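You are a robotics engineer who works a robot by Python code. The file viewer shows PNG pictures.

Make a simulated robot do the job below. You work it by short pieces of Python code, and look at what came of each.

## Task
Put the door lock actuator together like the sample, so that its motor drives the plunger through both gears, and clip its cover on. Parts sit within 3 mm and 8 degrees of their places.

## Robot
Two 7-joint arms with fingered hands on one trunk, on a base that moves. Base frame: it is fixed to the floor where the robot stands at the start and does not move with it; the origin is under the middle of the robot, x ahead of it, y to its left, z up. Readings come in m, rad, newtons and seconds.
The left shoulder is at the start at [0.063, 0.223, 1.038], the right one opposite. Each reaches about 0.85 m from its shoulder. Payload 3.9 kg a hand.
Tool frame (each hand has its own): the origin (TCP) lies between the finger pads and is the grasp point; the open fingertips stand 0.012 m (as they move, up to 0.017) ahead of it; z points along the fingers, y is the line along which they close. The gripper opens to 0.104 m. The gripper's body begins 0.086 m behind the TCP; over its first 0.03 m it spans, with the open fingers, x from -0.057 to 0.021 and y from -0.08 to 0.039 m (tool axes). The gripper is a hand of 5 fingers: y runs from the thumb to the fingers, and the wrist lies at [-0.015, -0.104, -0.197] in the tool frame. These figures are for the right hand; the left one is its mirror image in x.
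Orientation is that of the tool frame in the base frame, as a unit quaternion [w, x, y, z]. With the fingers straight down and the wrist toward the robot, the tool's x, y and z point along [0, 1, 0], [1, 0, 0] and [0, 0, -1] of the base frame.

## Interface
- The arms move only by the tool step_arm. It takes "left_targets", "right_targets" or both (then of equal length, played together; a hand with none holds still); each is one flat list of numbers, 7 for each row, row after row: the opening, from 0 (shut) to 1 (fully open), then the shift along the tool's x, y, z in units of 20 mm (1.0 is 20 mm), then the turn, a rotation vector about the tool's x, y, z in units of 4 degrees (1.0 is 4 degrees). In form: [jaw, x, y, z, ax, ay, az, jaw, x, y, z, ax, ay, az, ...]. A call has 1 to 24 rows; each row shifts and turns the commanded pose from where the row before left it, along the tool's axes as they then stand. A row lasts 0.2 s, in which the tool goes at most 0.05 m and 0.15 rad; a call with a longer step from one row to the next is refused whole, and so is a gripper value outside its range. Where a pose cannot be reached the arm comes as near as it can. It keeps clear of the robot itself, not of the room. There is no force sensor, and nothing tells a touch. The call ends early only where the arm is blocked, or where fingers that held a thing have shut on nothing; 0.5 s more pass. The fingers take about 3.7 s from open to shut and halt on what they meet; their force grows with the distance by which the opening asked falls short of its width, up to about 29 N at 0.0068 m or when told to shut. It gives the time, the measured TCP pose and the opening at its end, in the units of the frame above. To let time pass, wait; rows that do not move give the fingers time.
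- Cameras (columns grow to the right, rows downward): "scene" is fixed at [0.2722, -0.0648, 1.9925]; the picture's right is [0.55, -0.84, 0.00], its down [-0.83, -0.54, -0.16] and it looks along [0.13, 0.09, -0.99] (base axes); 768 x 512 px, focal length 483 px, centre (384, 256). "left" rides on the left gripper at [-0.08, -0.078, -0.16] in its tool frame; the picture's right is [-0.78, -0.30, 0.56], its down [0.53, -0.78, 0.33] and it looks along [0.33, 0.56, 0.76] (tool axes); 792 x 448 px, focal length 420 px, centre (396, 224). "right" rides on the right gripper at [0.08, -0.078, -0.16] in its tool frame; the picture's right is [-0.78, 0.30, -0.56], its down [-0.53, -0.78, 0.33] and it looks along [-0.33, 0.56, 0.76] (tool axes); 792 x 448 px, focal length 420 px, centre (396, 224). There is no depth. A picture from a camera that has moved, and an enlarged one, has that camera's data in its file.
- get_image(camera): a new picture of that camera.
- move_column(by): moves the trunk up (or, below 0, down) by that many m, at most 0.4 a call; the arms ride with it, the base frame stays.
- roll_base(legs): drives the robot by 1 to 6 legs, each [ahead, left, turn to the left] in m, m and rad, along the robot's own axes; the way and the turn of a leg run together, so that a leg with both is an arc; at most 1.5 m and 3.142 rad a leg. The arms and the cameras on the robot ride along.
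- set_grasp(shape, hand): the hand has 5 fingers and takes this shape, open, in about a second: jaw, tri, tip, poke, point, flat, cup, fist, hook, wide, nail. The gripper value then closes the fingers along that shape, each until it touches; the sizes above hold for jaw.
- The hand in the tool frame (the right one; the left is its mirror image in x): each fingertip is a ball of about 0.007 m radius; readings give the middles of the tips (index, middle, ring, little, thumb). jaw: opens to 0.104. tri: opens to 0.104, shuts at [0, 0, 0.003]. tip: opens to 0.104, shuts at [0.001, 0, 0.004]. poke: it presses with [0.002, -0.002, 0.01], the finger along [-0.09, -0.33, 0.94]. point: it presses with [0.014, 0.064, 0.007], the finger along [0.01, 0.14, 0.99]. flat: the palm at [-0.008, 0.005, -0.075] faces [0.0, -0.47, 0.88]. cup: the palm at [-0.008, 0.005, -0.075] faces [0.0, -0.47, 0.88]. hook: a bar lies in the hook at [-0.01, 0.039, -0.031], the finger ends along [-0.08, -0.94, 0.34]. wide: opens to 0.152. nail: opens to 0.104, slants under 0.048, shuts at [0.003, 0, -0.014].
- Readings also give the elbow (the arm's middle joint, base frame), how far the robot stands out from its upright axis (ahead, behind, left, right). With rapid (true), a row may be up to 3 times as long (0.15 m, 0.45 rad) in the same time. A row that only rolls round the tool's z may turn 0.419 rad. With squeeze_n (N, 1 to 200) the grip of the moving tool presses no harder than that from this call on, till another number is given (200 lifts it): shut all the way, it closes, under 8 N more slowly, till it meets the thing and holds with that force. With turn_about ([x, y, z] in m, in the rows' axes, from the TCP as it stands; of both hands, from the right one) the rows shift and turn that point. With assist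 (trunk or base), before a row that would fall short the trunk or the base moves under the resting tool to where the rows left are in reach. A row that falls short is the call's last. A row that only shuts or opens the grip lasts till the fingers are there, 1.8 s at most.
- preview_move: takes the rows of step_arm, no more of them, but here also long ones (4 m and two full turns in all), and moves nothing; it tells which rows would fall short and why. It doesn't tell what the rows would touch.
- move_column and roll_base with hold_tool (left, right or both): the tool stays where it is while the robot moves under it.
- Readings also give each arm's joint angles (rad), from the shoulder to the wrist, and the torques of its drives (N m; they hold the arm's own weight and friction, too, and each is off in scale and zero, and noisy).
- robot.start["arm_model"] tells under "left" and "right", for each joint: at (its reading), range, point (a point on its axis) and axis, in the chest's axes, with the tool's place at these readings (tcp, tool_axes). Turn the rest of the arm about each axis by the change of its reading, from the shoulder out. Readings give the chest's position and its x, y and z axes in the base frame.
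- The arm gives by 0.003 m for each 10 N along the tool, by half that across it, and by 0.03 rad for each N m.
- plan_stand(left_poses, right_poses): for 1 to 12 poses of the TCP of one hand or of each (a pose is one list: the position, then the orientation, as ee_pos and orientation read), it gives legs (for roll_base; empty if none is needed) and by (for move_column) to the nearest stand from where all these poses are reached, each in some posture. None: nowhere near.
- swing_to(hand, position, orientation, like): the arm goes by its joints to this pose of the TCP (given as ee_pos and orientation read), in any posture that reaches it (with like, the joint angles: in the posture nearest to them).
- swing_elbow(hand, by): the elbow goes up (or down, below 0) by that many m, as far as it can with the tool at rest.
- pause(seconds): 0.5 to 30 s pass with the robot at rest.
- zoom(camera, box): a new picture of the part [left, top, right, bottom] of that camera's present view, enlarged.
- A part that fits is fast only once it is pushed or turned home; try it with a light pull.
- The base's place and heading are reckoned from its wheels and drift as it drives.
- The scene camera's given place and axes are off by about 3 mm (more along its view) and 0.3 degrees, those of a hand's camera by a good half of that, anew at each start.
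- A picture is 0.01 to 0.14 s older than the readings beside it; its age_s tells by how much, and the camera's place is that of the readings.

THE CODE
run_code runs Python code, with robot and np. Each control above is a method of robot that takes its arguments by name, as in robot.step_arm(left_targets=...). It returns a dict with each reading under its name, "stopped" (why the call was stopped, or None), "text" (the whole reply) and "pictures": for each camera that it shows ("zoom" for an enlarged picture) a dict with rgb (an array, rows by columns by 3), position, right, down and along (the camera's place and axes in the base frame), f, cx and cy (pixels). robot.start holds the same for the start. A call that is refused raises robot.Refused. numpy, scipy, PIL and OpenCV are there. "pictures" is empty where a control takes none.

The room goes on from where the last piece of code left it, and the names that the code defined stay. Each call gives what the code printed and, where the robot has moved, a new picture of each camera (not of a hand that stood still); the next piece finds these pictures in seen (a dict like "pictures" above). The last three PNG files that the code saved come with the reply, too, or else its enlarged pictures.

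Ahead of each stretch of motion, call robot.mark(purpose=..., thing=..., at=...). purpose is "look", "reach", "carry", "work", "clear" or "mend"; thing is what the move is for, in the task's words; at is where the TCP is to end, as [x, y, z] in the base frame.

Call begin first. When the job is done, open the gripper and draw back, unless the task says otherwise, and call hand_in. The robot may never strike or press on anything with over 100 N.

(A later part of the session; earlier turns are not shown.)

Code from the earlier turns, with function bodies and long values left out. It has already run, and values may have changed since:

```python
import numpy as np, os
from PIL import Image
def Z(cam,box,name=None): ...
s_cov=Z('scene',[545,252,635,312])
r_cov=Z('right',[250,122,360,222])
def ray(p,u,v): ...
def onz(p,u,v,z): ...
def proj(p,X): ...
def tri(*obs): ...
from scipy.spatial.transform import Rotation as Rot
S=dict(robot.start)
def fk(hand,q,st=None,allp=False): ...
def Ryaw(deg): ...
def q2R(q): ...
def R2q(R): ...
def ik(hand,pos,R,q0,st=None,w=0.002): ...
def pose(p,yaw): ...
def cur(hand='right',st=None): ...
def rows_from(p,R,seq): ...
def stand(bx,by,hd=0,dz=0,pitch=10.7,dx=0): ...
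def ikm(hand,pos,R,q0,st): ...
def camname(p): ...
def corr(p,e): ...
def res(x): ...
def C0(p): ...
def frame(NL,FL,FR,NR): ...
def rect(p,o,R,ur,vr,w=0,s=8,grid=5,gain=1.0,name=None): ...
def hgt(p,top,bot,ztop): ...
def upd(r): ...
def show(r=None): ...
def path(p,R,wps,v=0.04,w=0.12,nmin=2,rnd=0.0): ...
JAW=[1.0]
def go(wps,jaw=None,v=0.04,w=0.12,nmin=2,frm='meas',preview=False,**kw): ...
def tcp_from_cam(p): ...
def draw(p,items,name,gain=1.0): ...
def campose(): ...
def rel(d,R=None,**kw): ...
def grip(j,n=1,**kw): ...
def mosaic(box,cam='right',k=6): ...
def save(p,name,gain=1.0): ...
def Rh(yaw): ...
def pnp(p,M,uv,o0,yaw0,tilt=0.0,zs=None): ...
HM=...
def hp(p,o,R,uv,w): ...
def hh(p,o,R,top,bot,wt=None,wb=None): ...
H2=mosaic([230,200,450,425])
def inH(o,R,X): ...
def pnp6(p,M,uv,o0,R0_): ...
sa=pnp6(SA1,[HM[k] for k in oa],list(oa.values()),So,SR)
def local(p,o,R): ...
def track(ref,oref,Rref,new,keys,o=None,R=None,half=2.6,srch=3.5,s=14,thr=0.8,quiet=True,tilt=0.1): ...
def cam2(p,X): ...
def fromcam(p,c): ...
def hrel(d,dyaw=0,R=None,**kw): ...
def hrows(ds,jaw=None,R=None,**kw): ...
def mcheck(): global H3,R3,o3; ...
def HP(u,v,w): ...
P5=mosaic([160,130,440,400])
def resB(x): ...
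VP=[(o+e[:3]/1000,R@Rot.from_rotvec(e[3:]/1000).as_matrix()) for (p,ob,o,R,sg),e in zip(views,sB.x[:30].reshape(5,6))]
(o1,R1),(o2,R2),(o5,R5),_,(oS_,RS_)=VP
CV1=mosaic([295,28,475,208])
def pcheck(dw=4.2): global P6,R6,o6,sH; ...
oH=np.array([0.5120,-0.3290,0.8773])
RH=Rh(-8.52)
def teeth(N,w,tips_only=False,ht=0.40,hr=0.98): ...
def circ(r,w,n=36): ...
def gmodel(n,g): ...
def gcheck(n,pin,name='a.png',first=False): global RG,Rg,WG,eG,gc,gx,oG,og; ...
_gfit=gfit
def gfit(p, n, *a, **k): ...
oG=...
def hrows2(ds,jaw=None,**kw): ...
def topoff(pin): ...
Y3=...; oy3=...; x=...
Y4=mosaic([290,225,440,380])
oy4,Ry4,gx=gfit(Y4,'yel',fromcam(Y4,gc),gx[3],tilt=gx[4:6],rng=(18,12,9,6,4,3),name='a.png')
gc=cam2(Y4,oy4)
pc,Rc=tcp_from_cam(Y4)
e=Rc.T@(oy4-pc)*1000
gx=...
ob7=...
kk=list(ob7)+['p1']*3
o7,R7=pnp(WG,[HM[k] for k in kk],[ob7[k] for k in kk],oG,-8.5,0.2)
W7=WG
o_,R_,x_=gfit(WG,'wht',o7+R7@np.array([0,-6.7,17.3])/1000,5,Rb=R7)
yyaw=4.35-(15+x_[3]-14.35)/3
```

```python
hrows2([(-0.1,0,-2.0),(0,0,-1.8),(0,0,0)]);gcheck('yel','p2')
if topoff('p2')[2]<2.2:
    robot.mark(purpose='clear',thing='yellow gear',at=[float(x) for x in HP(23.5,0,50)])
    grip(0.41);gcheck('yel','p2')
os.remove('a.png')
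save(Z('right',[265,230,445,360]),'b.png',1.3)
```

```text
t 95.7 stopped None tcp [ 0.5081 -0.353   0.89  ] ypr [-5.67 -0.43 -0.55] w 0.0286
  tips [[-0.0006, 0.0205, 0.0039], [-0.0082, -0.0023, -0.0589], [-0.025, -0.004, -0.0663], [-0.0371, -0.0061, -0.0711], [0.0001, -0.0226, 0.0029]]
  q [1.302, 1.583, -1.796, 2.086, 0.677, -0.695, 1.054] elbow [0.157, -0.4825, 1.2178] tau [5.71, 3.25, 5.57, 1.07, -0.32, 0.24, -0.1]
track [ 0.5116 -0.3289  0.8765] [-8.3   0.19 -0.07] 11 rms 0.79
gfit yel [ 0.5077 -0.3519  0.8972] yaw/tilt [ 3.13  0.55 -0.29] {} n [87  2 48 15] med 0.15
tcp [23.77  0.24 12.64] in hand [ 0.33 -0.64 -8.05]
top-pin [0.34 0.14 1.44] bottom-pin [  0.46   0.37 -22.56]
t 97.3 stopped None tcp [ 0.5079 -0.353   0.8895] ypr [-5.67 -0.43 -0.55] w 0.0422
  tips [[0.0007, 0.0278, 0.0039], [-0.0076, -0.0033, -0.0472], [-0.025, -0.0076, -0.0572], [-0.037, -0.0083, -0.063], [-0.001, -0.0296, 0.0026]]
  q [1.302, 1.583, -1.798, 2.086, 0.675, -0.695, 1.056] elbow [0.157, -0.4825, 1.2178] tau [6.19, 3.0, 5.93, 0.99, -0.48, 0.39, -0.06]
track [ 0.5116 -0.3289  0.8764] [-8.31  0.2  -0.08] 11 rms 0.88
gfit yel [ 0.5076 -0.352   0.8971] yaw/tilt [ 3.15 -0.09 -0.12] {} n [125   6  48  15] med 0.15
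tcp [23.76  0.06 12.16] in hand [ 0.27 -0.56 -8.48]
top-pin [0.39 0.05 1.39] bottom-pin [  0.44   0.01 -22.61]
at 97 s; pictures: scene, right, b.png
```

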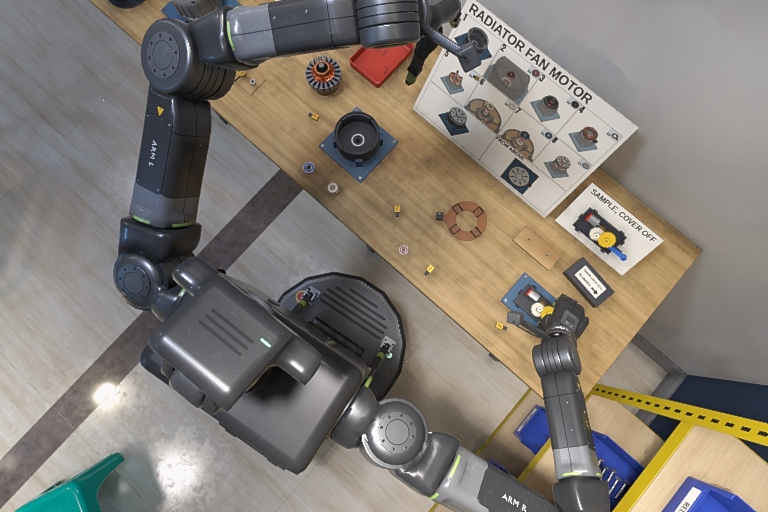

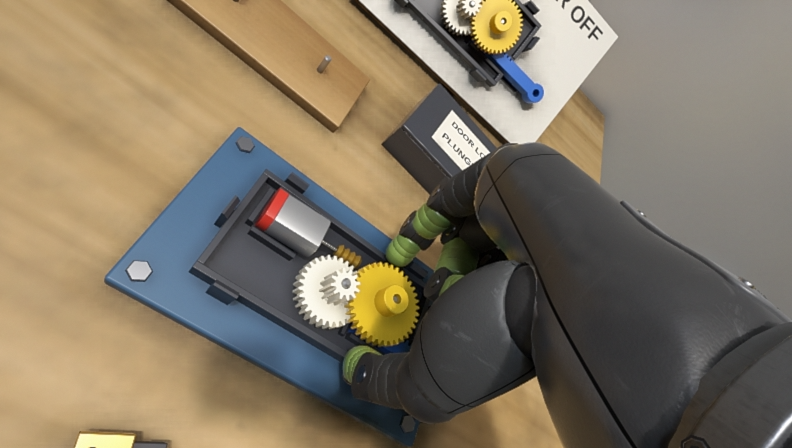

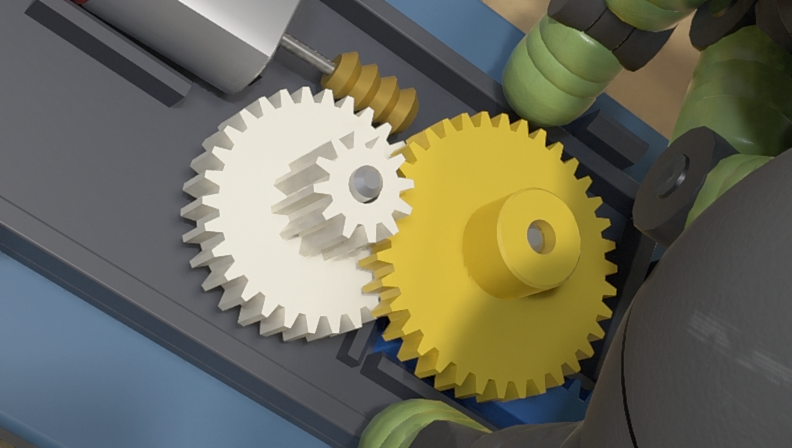

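```python
Lc1=local(CV1,o5,R5);Lcs=local(C0(s_cov),oS_,RS_);Lcr=local(C0(r_cov),*VP[3])
cvp={'lFL':[(Lc1,455.5,189.5),(Lcs,346,116),(Lcr,370,94)],'lNL':[(Lc1,324,360.5),(Lcs,254,194),(Lcr,291,148)],'lNR':[(Lc1,831,803.5),(Lcs,432,394.5),(Lcr,458,332)],'lFR':[(Lc1,918.5,615),(Lcs,523.5,315),(Lcr,528,271)],
'FL':[(Lc1,365,29),(Lcs,330,42),(Lcr,352,34)],'NL':[(Lc1,129,299),(Lcs,181,171),(Lcr,222,121)],'FR':[(Lc1,1045,662),(Lcs,596,341),(Lcr,586,297)],'NLb':[(Lc1,31,438),(Lcs,148,180),(Lcr,195,157)],'NRb':[(Lc1,781,1059),(Lcs,409,476),(Lcr,444,428)]}
CW={}
for k,o in cvp.items():
    X,e=tri(*o);CW[k]=X*1000;print(k,CW[k].round(2),e)
d=CW['lFR']+CW['lNR']-CW['lFL']-CW['lNL'];cy=np.degrees(np.arctan2(d[1],d[0]));cc=np.mean([CW[k] for k in('lFL','lNL','lNR','lFR')],0);print(cy,cc)
Rz=Rot.from_euler('z',cy,degrees=True).as_matrix()
for k in CW:print(k,(Rz.T@(CW[k]-cc)).round(2))
L5,L7,LW=local(P5,o5,R5),local(W7,o7,R7),local(H2,o2,R2)
print('clip top',tri((L5,202,15),(L7,858,301),(LW,755,304))[0]*1000,'clip knee',tri((L5,178,56),(L7,830,337),(LW,724,342))[0]*1000)
rect(CV1,o5+R5@cc/1000,R5@Rz,(-60,60),(-50,34),0,s=9,gain=1.5,name='a.png');
```

```text
lFL [ 17.7  145.09   8.64] [0.1, 0.17, 0.23]
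lNL [ 12.24 111.68   8.27] [0.06, 0.04, 0.08]
lNR [ 81.81 100.96   7.97] [0.05, 0.14, 0.16]
lFR [ 86.9  134.16   8.58] [0.06, 0.17, 0.21]
FL [  1.94 158.45   7.92] [0.22, 0.06, 0.25]
NL [ -6.57 103.66   7.65] [0.4, 0.22, 0.19]
FR [105.96 141.67   8.17] [0.12, 0.17, 0.19]
NLb [ -6.97 103.85 -16.3 ] [0.23, 0.15, 0.23]
NRb [ 98.27  88.03 -17.6 ] [0.12, 0.51, 0.56]
-8.862755788381358 [ 49.6646 122.9706   8.3638]
lFL [-34.99  16.93   0.27]
lNL [-35.24 -16.93  -0.09]
lNR [ 35.16 -16.8   -0.4 ]
lFR [35.07 16.8   0.22]
FL [-52.62  27.71  -0.45]
NL [-52.58 -27.75  -0.71]
FR [52.74 27.15 -0.19]
NLb [-53.01 -27.62 -24.67]
NRb [ 53.41 -27.03 -25.97]
clip top [-43.0662  31.5079   5.2035] clip knee [-43.1355  28.7784   2.313 ]
at 97 s; pictures: a.png
```

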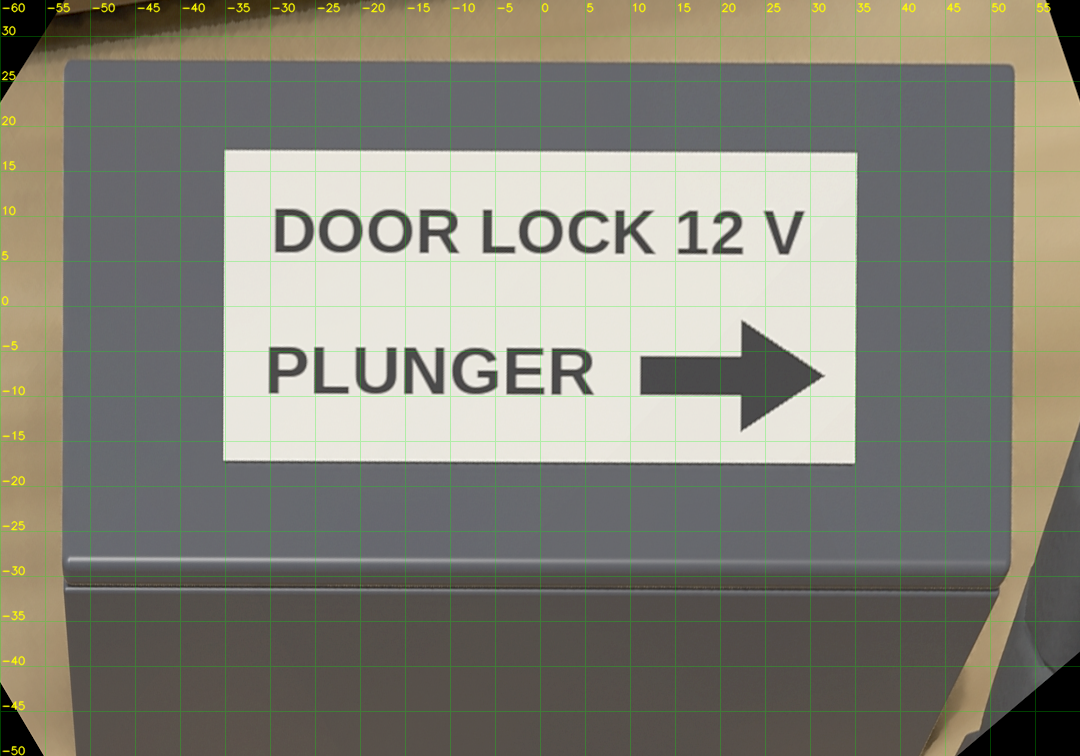

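```python
p,R=cur()
r=upd(robot.step_arm(right_targets=rows_from(p,R,[(0.41,p+[0,0,0.011],R),(0.5,p+[0.001,0,0.03],Ryaw(-7))])));JAW[0]=0.5
gcv=HP(49.7,123.5,4.5)
robot.mark(purpose='reach',thing='cover',at=[float(x) for x in gcv])
go([(HP(28,22,52),Ryaw(-10)),(HP(48,115,45),Ryaw(-17.6)),(gcv+[0,0,0.024],Ryaw(-17.6))],jaw=0.7,v=0.033)
C1=mosaic([215,175,475,448]);save(C1,'a.png',1.4)
sH=Z('scene',[485,265,613,350]);save(sH,'b.png',1.3)
```

```text
rows 6 err mm [1.  1.1 0.6] deg [-0.34 -0.11  0.03]
t 99.9 stopped None tcp [ 0.6278 -0.3953  0.9064] ypr [-17.57  -0.21  -0.3 ] w 0.074
  tips [[-0.0007, 0.0437, 0.0042], [-0.0079, -0.0029, -0.0465], [-0.0254, -0.0077, -0.0545], [-0.0355, -0.0081, -0.0617], [0.0005, -0.0448, 0.0029]]
  q [1.417, 1.297, -1.761, 1.67, 0.908, -0.792, 1.016] elbow [0.2535, -0.4636, 1.2063] tau [10.58, 2.25, 6.72, 0.33, -0.61, 0.45, -0.01]
at 100 s; pictures: scene, right, a.png, b.png
```

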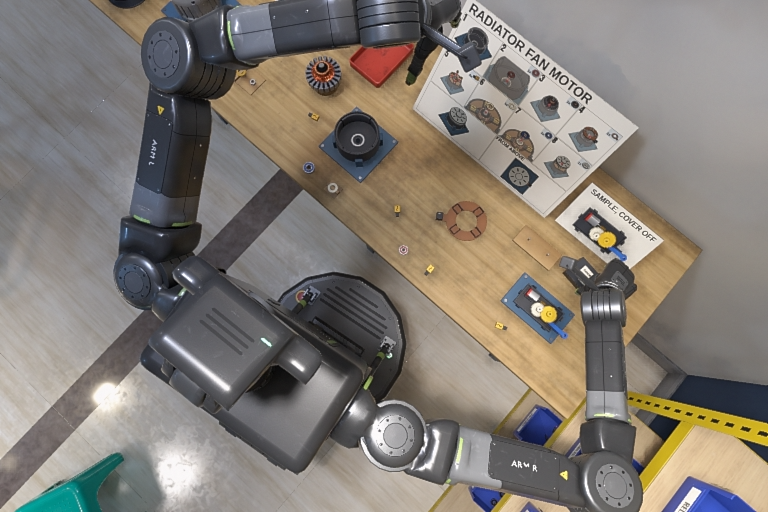

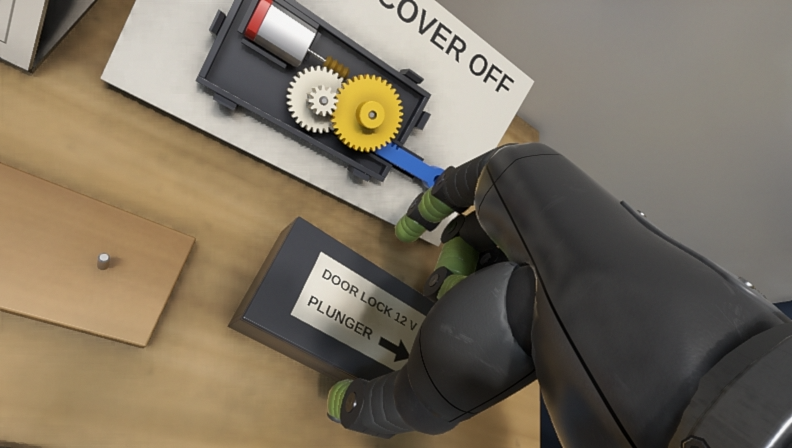

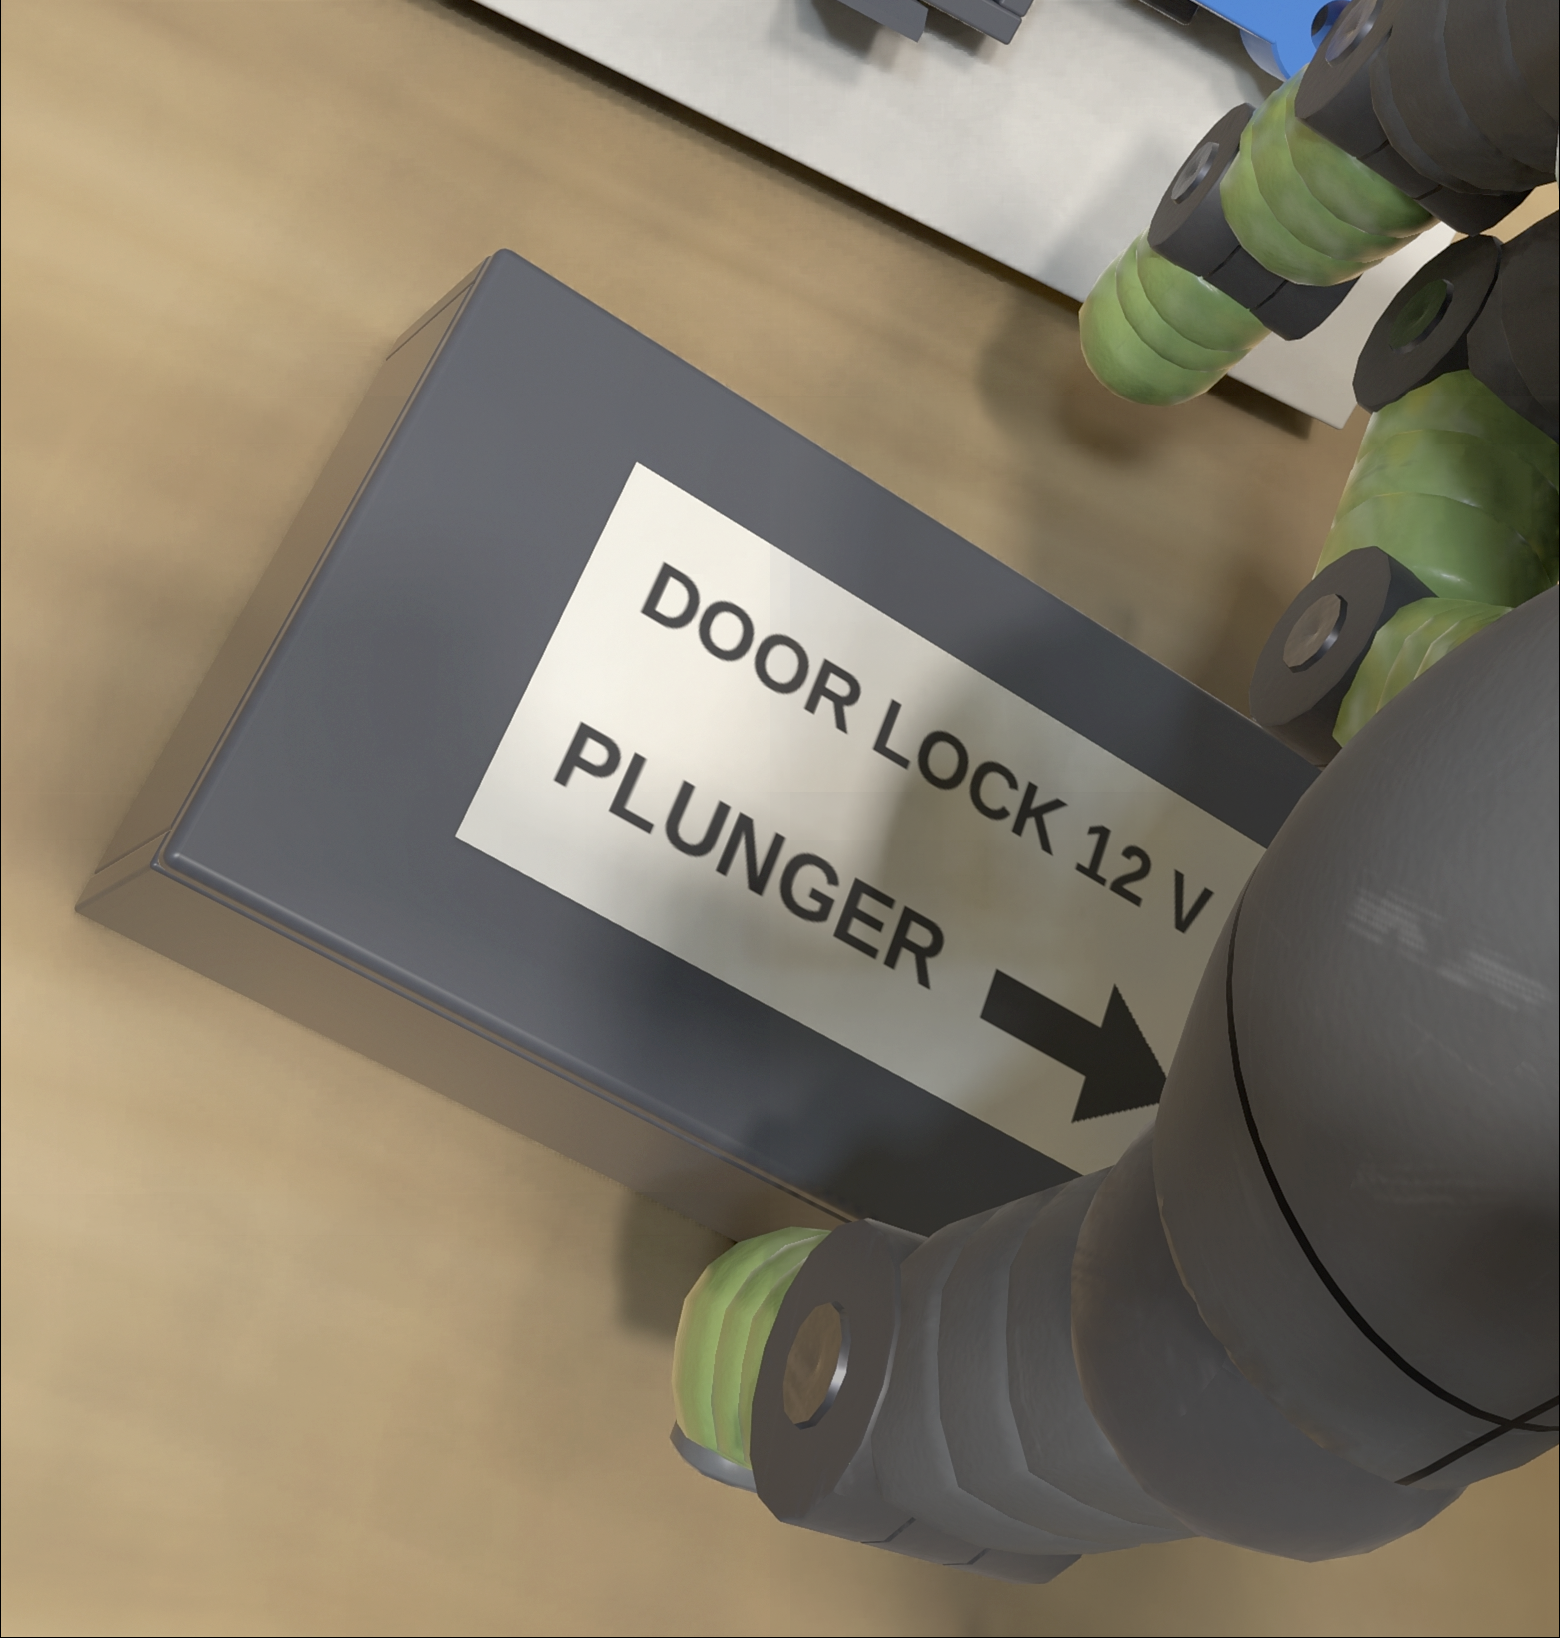

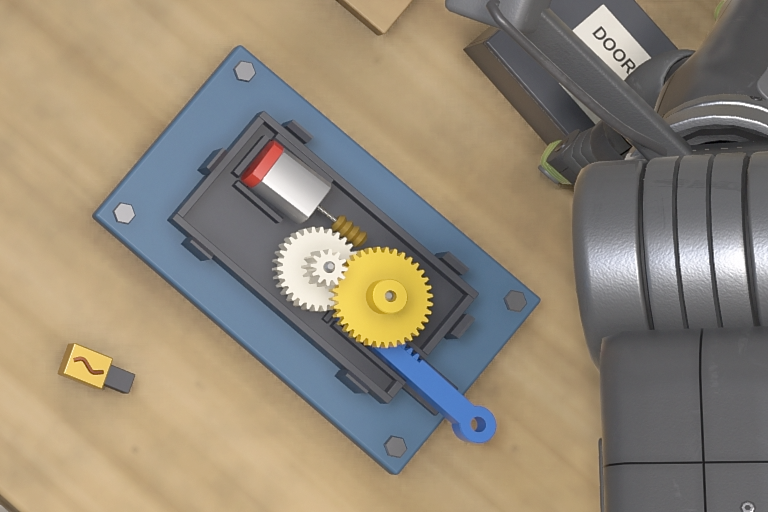

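```python
SA3=mosaic([185,0,455,200])
def mp(p,x,y):return ((x-p['box'][0])*6,(y-p['box'][1])*6)
o_,R_,x_=_gfit(SA3,'yel',onz(SA3,*mp(SA3,372.5,114.5),0.9225),0,Rb=sa[1],rng=(25,18,12,9,6,4,3,2.5))
so3=o_-R_@np.array([23.2,-0.65,20.6])/1000
Image.fromarray(np.vstack([rect(SA3,so3,R_,(-60,92),(-34,34),3.3,s=8,gain=1.4),rect(C0(sH),oS_+RS_@[0.0003,0.0003,0],RS_,(-60,92),(-34,34),3.3,s=8,gain=1.4)])).save('a.png')
# cover: label features as landmarks in the cover's own frame
oc0,Rc0=o5+R5@cc/1000,R5@Rot.from_euler('z',cy-0.22,degrees=True).as_matrix()
KC=[]
for i,(u,v) in enumerate([(-35,17.2),(-35,-17.2),(-27,9),(-12,7),(-4,7),(7,8),(12,8),(21,8),(-28,-6),(-19,-8),(-9,-7),(3,-7),(11,-7.7),(22.3,-4),(22.3,-11.5)]):HM['c%d'%i]=(u,v,0);KC.append('c%d'%i)
oc1,Rc1=track(CV1,oc0,Rc0,C1,KC,o=HP(*cc),quiet=False,tilt=0.2)
pc,Rc=tcp_from_cam(C1);e=Rc.T@(oc1-pc)*1000;print(e)
print(hh(C1,oc1,Rc1,(152,865),(74,909),wb=-24.6),hp(C1,oc1,Rc1,(386,358),-24.6))
rect(C1,oc1,Rc1,(-62,45),(-40,34),0,s=9,gain=1.5,name='b.png');
```

```text
gfit yel [ 0.7137 -0.3709  0.9217] yaw/tilt [-0.08  1.03 -0.04] {} n [117   4  47  15] med 0.08
track [ 0.6253 -0.3971  0.8847] [-17.71  -0.19  -0.3 ] 15 rms 0.44
['c0', 'c1', 'c2', 'c3', 'c4', 'c5', 'c6', 'c7', 'c8', 'c9', 'c10', 'c11', 'c12', 'c13', 'c14'] [ 0.7 -0.4 -0.1  0.8  0.4 -0.   0.1 -0.3 -0.  -0.3 -0.  -0.4 -0.1 -0.5 -0.1 -0.5  0.2  0.2  0.   0.  -0.2  0.1 -0.3  0.2 -0.2  0.3 -0.2  0.6 -0.   0.  -0.9
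 -1.5]
[-2.891  -1.906  22.2484]
(array([-53.3, -28. , -24.6]), array([-3.4])) [-53.4739  25.7533 -24.6   ]
at 100 s; pictures: a.png, b.png
```

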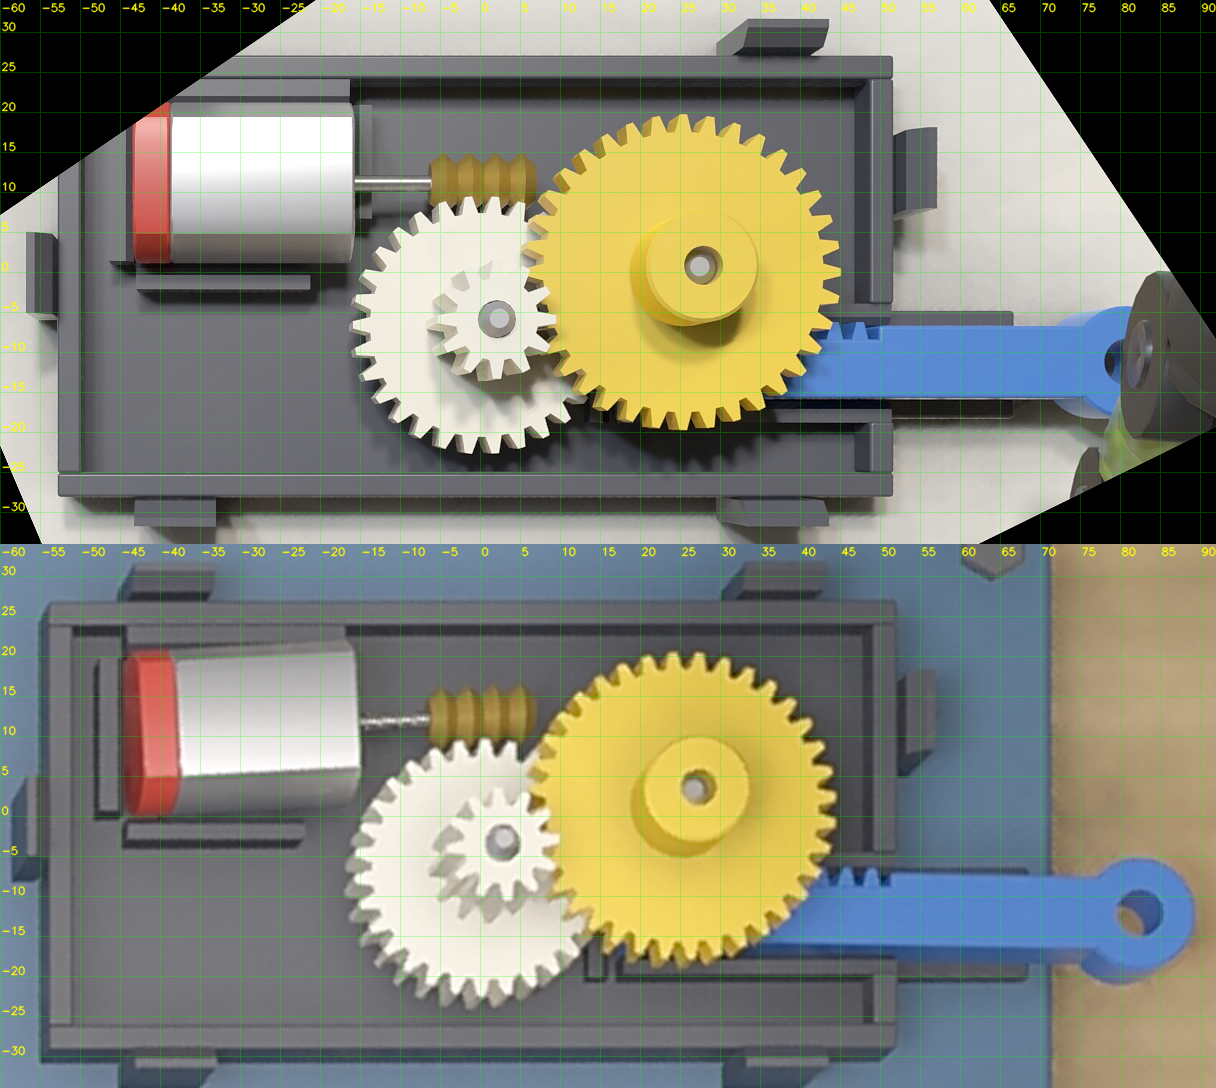

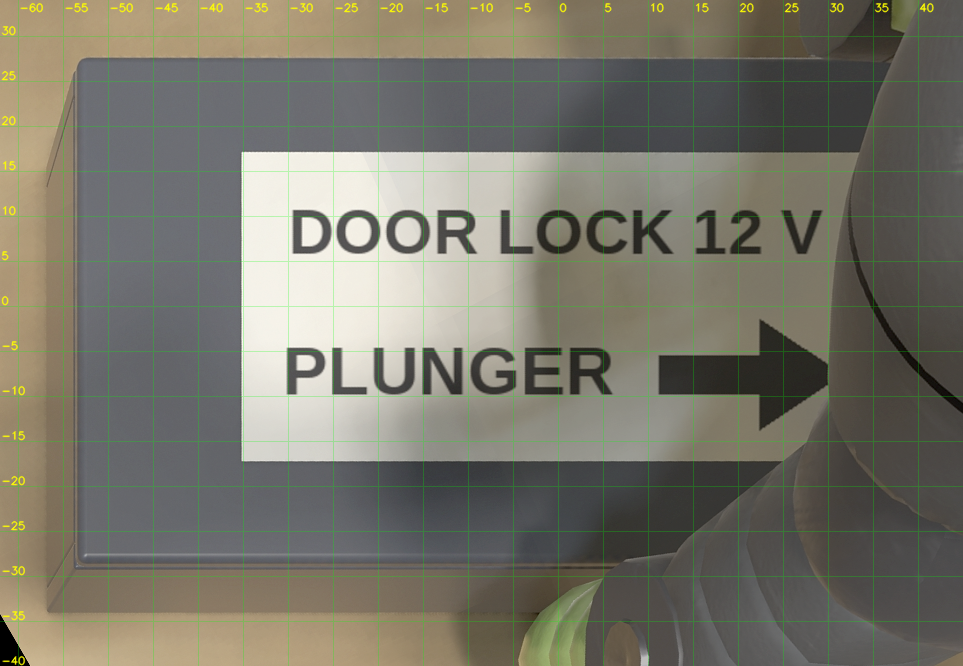

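```python
a=rect(W7,o7,R7,(-47,11),(-1,25),8.6,s=22,gain=1.3,grid=2)
b=rect(W7,o7,R7,(-47,11),(-1,25),1.5,s=22,gain=1.3,grid=2)
c=rect(SA3,so3,R_,(-47,11),(4,20),1.5,s=22,gain=1.3,grid=2)
Image.fromarray(np.vstack([a,b,c])).save('a.png')
```

```text
at 100 s; pictures: a.png
```

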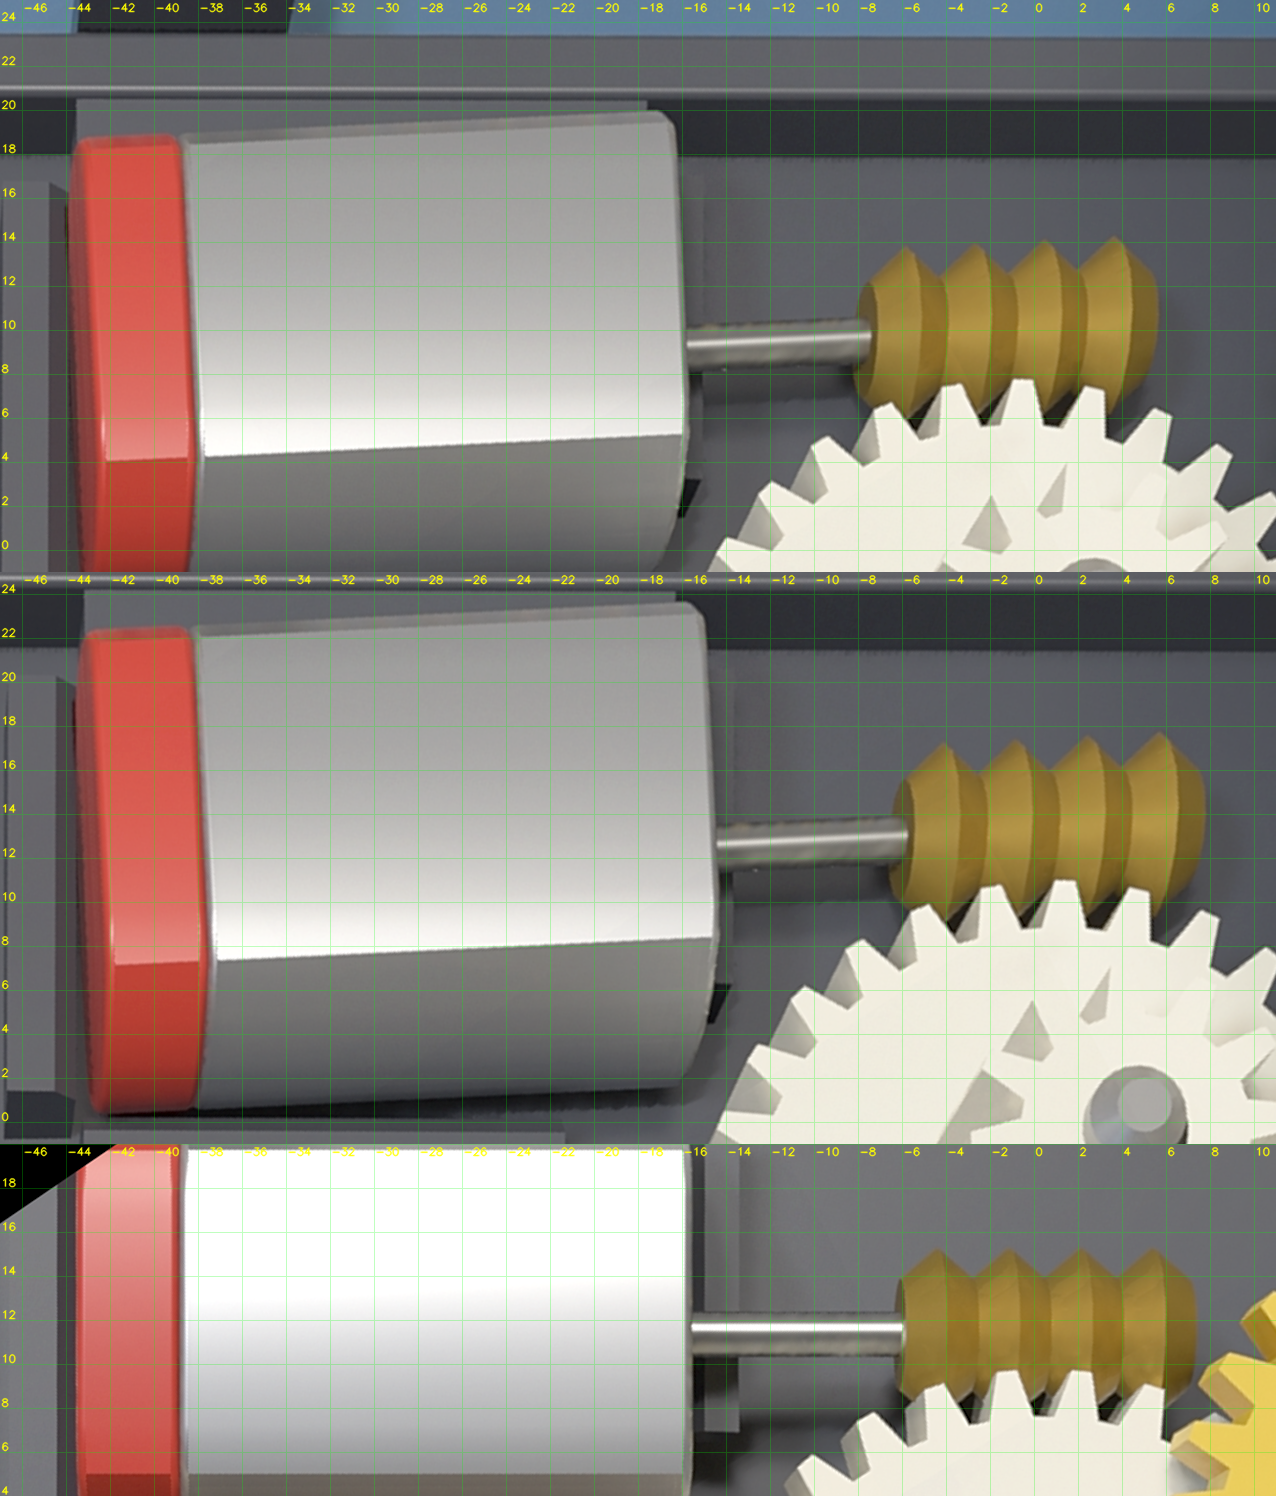

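```python
tg=HP(-19.3,-12.4,13.6)
robot.mark(purpose='mend',thing='motor',at=[float(x) for x in HP(-19.3,-17,13.6)])
go([(HP(44,112,46),Ryaw(-16)),(HP(-15,-4,48),Ryaw(-8.5)),(HP(-19.3,-12.4,36),Ryaw(-8.5)),(HP(-19.3,-12.4,24),Ryaw(-8.5))],v=0.026)
KM=['bFL','bNL','FL','nrb','rr2','iFL','iNL','cl','cn']
def ncheck():
    global N1,oN,RN,tN
    N1=mosaic([170,160,450,430]);oN,RN=track(H2,o2,R2,N1,[k for k in KM if k!='bNL'],o=oH,R=RH,thr=0.7)
    tN=inH(oN,RN,tcp_from_cam(N1)[0]);print('tcp',tN)
    rect(N1,oN,RN,(-48,14),(-2,40),1.5,s=17,gain=1.3,grid=2,name='a.png')
ncheck()
if abs(tN[0]+19.3)<3 and abs(tN[1]+12.4)<3:
    hrows2([(-19.3-tN[0],-12.4-tN[1],-4),(0,0,13.4-tN[2]+6),(0,0,-2),(0,0,0)]);ncheck()
```

```text
rows 9 err mm [-0.8 -1.5 -0.7] deg [ 0.32 -0.02  0.06]
t 102.1 stopped None tcp [ 0.5018 -0.3096  0.9006] ypr [-8.44  0.02  0.32] w 0.074
  tips [[-0.0007, 0.0437, 0.0042], [-0.0079, -0.0029, -0.0465], [-0.0254, -0.0077, -0.0545], [-0.0355, -0.0081, -0.0617], [0.0005, -0.0448, 0.0029]]
  q [1.306, 1.534, -1.777, 2.208, 0.606, -0.859, 1.23] elbow [0.1742, -0.4803, 1.2167] tau [6.28, 2.66, 5.58, 1.15, -0.53, 0.35, -0.09]
track [ 0.5124 -0.3292  0.877 ] [-8.55  0.02  0.01] 8 rms 1.47
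tcp [-18.6393 -12.1064  24.3232]
t 103.0 stopped None tcp [ 0.503  -0.3093  0.8908] ypr [-8.44 -0.06  0.25] w 0.074
  tips [[-0.0007, 0.0437, 0.0042], [-0.0079, -0.0029, -0.0465], [-0.0254, -0.0077, -0.0545], [-0.0355, -0.0081, -0.0617], [0.0005, -0.0448, 0.0029]]
  q [1.281, 1.518, -1.789, 2.19, 0.565, -0.841, 1.264] elbow [0.1795, -0.4791, 1.2127] tau [6.19, 3.22, 5.54, 1.44, -0.68, 0.35, -0.02]
track [ 0.5114 -0.33    0.8756] [-8.54  0.02  0.01] 8 rms 1.78
tcp [-19.2981 -11.8362  13.7141]
at 103 s; pictures: scene, right, a.png
```

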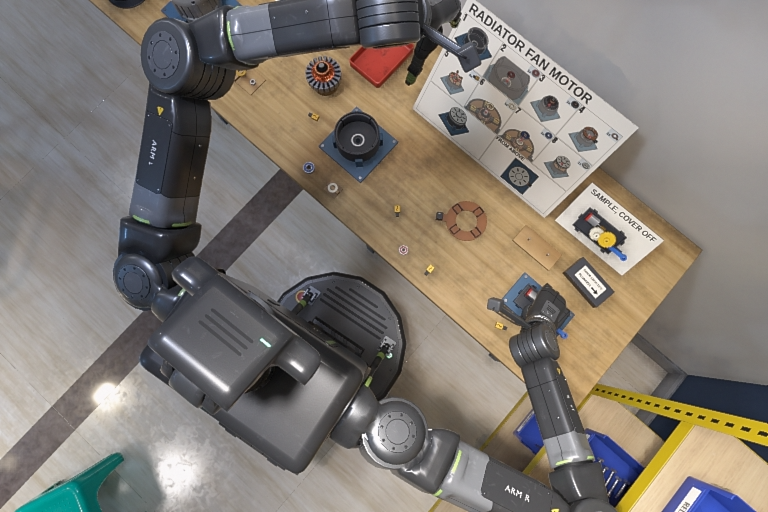

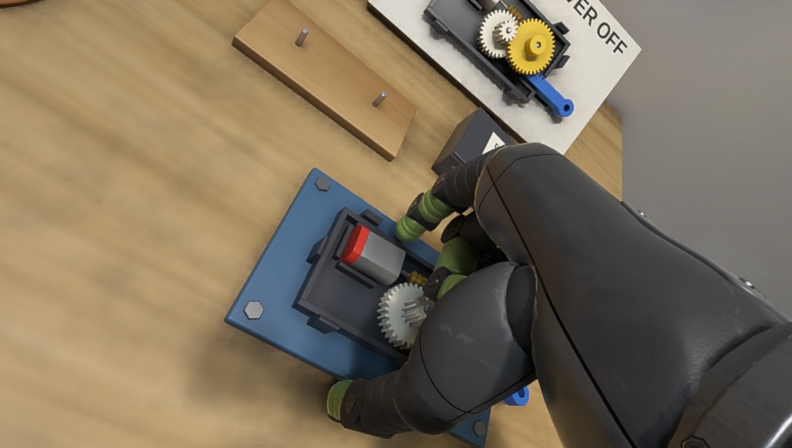

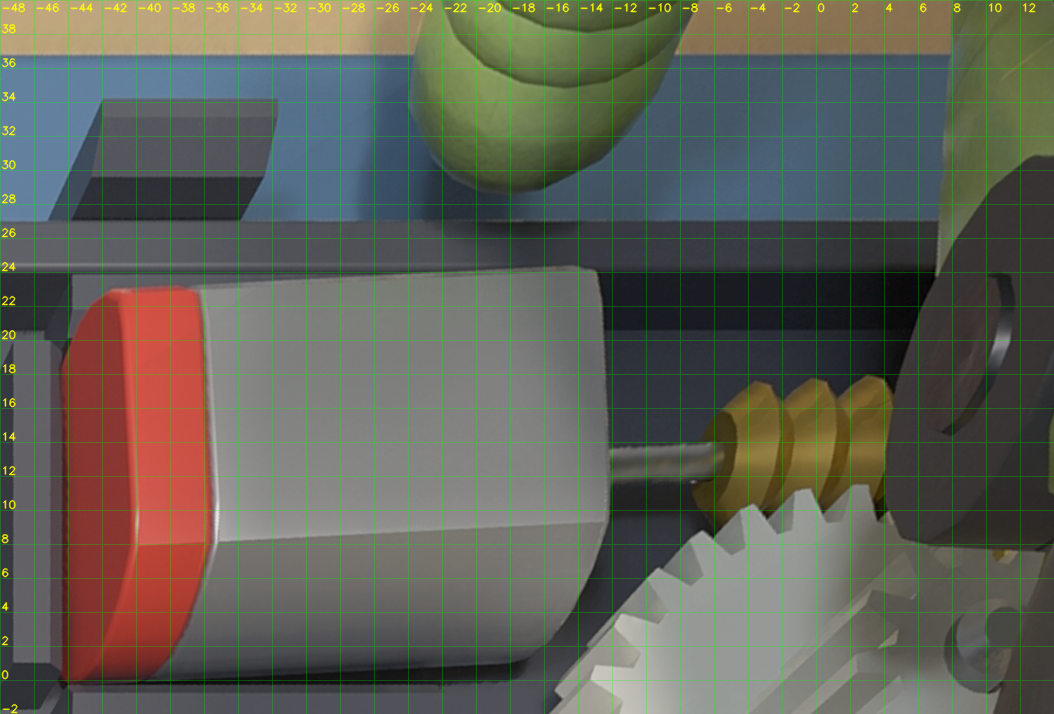

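```python
hrows2([(0,-3,0),(0,-1.5,0),(0,-1.0,0),(0,0,0)]);ncheck()
```

```text
t 103.9 stopped None tcp [ 0.4963 -0.3064  0.8896] ypr [-8.44 -0.06  0.25] w 0.074
  tips [[-0.0007, 0.0437, 0.0042], [-0.0079, -0.0029, -0.0465], [-0.0254, -0.0077, -0.0545], [-0.0355, -0.0081, -0.0617], [0.0005, -0.0448, 0.0029]]
  q [1.276, 1.529, -1.789, 2.21, 0.552, -0.846, 1.274] elbow [0.1773, -0.478, 1.2139] tau [5.81, 3.74, 5.43, 1.73, -0.67, 0.18, -0.03]
track [ 0.5123 -0.3287  0.8766] [-8.53  0.03  0.01] 8 rms 2.2
tcp [-20.05   -17.4748  14.1635]
at 104 s; pictures: scene, right, a.png
```

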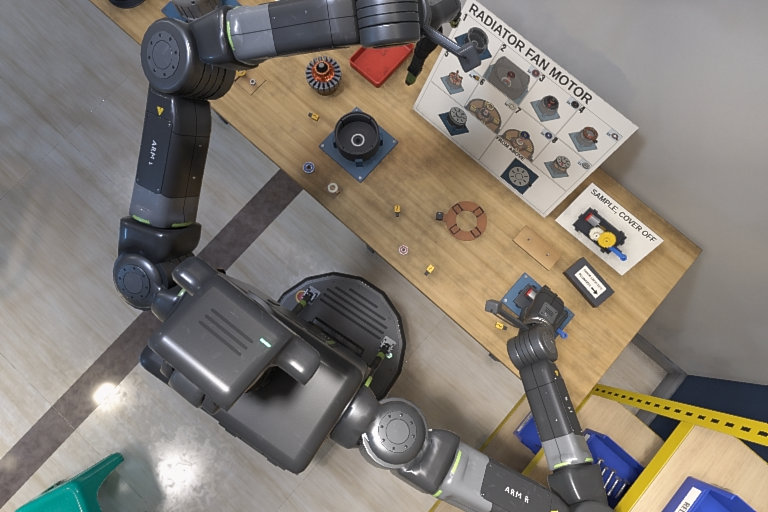

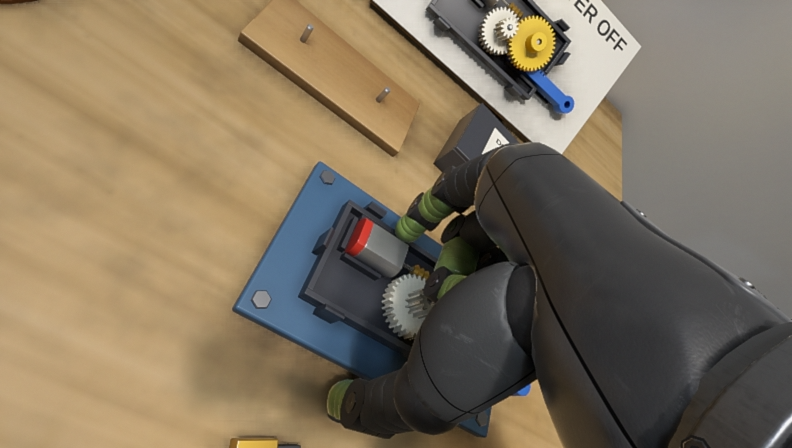

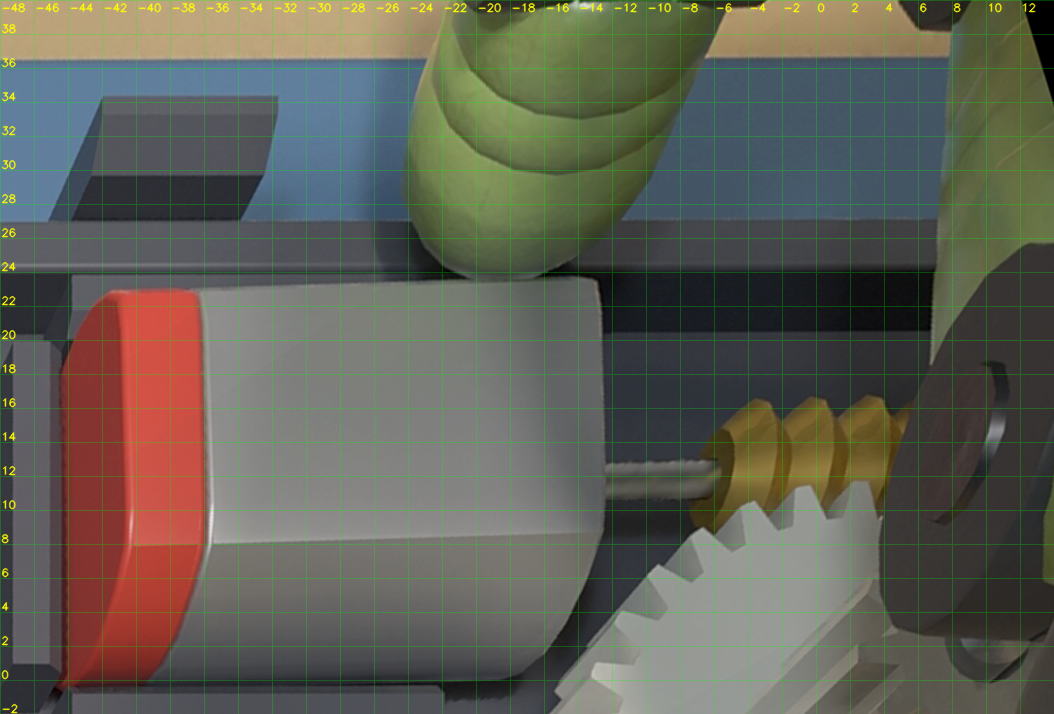

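```python
hrows2([(0,-0.5,0),(0,0,0)]);ncheck()
```

```text
t 104.4 stopped None tcp [ 0.4962 -0.3064  0.8895] ypr [-8.44 -0.06  0.25] w 0.074
  tips [[-0.0007, 0.0437, 0.0042], [-0.0079, -0.0029, -0.0465], [-0.0254, -0.0077, -0.0545], [-0.0355, -0.0081, -0.0617], [0.0005, -0.0448, 0.0029]]
  q [1.276, 1.529, -1.789, 2.21, 0.552, -0.846, 1.274] elbow [0.1773, -0.478, 1.2139] tau [6.46, 3.12, 5.49, 1.41, -0.57, 0.25, -0.06]
track [ 0.5124 -0.3286  0.8766] [-8.53  0.03  0.01] 8 rms 2.21
tcp [-19.9995 -17.5533  14.1148]
at 104 s; pictures: scene, a.png
```

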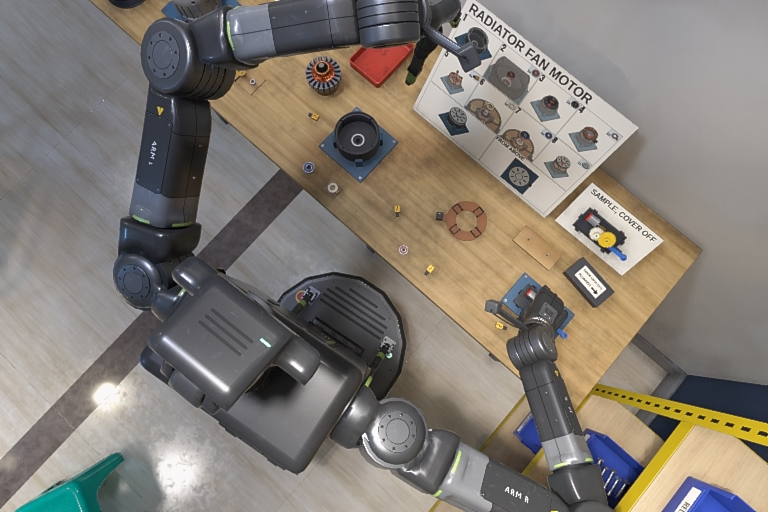

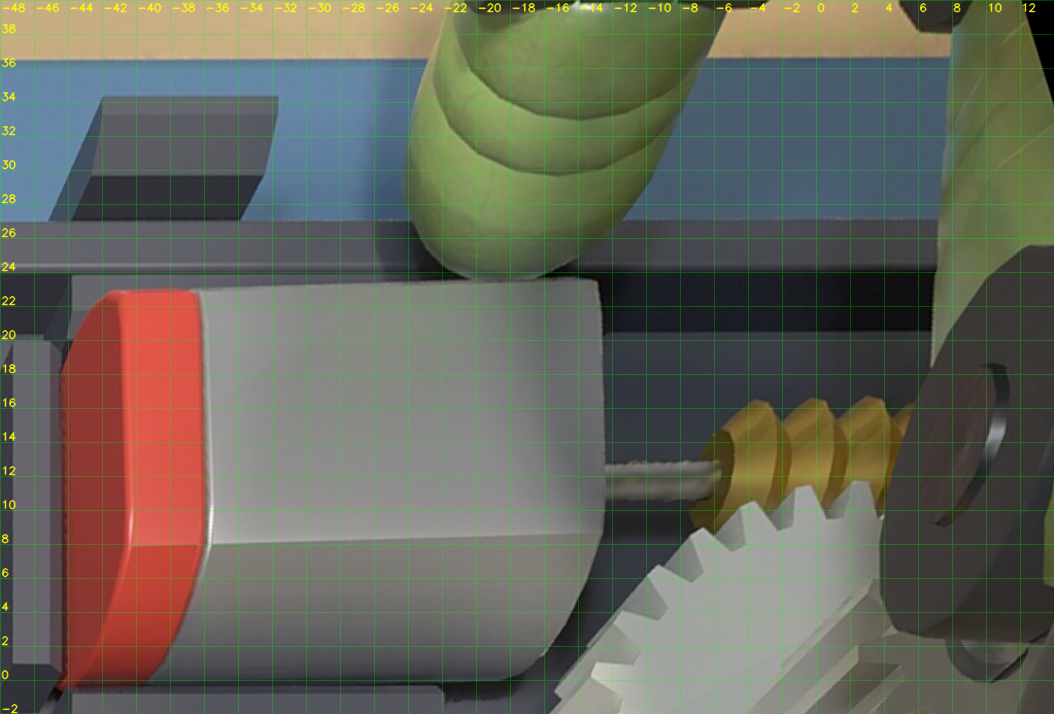

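```python
robot.mark(purpose='clear',thing='motor',at=[float(x) for x in HP(-20,-12,44)])
hrows2([(0,2.5,2.5),(0,1.5,11),(0,1.5,17)])
gcv=HP(50.3,123.3,4.5)
robot.mark(purpose='reach',thing='cover',at=[float(x) for x in gcv])
go([(HP(-10,8,52),Ryaw(-10)),(HP(47,117,46),Ryaw(-17.6)),(gcv+[0,0,0.022],Ryaw(-17.6))],v=0.033)
sH=Z('scene',[485,265,613,350]);rect(C0(sH),oS_+RS_@[0.0003,0.0003,0],RS_,(-60,92),(-34,34),1.5,s=8,gain=1.4,name='b.png')
def ccheck(o=None,R=None,tilt=0.2):
    global C2,oc2,Rc2,e
    C2=mosaic([215,165,475,430]);oc2,Rc2=track(C1,oc1,Rc1,C2,KC,o=o,R=R,tilt=tilt)
    pc,Rc=tcp_from_cam(C2);e=Rc.T@(oc2-pc)*1000;print('cover in hand',e)
ccheck()
if np.abs(e[:2]).max()<4:
    hrows2([(-(e[0]-0.5),e[1]+0.6,-6),(0,0,-10),(0,0,-(e[2]+3.9-19)),(0,0,-3)])
    ccheck()
    if abs(e[0]-0.5)<1.5 and abs(e[1]+0.6)<2 and abs(e[2]+3.9)<2:
        grip(0.0,squeeze_n=14);ccheck(tilt=3)
```

```text
t 105.4 stopped None tcp [ 0.5021 -0.3088  0.9211] ypr [-8.44 -0.06  0.25] w 0.074
  tips [[-0.0007, 0.0437, 0.0042], [-0.0079, -0.0029, -0.0465], [-0.0254, -0.0077, -0.0545], [-0.0355, -0.0081, -0.0617], [0.0005, -0.0448, 0.0029]]
  q [1.323, 1.559, -1.728, 2.238, 0.675, -0.895, 1.178] elbow [0.1659, -0.4816, 1.2207] tau [6.8, 2.27, 6.01, 1.5, -0.53, 0.23, -0.02]
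rows 7 err mm [-1.4  0.6 -0.5] deg [ 0.3   0.36 -0.22]
t 107.3 stopped None tcp [ 0.6251 -0.3964  0.9033] ypr [-17.82   0.44   0.18] w 0.074
  tips [[-0.0007, 0.0437, 0.0042], [-0.0079, -0.0029, -0.0465], [-0.0254, -0.0077, -0.0545], [-0.0355, -0.0081, -0.0617], [0.0005, -0.0448, 0.0029]]
  q [1.412, 1.299, -1.759, 1.662, 0.927, -0.789, 1.002] elbow [0.2513, -0.4642, 1.2071] tau [10.5, 2.33, 6.71, 0.31, -0.57, 0.43, -0.03]
track [ 0.6252 -0.3973  0.8848] [-17.77  -0.11  -0.28] 15 rms 0.33
cover in hand [-0.8121 -0.2357 19.66  ]
t 108.5 stopped None tcp [ 0.6266 -0.3971  0.8796] ypr [-17.82   0.51   0.08] w 0.074
  tips [[-0.0007, 0.0437, 0.0042], [-0.0079, -0.0029, -0.0465], [-0.0254, -0.0077, -0.0545], [-0.0355, -0.0081, -0.0617], [0.0005, -0.0448, 0.0029]]
  q [1.36, 1.272, -1.766, 1.623, 0.883, -0.737, 1.042] elbow [0.2576, -0.4629, 1.199] tau [10.77, 2.24, 6.5, -0.27, -0.52, 0.44, -0.03]
track [ 0.6252 -0.3964  0.885 ] [-17.66  -0.09  -0.17] 12 rms 0.26
cover in hand [-0.1915 -1.749  -4.1075]
t 110.3 stopped None tcp [ 0.6265 -0.3973  0.8796] ypr [-17.82   0.51   0.08] w 0.0479
  tips [[-0.0014, 0.0296, 0.0036], [-0.0084, -0.0033, -0.0522], [-0.0254, -0.0072, -0.0611], [-0.0361, -0.0068, -0.0666], [-0.0003, -0.0348, 0.0028]]
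  q [1.36, 1.272, -1.766, 1.623, 0.881, -0.737, 1.042] elbow [0.2576, -0.4629, 1.199] tau [11.33, 2.63, 6.57, 0.16, -0.47, 0.34, -0.08]
track [ 0.6244 -0.3965  0.8851] [-18.2  -0.4  -0.3] 12 rms 0.06
cover in hand [-0.362  -2.3594 -4.211 ]
at 110 s; pictures: scene, right, b.png
```

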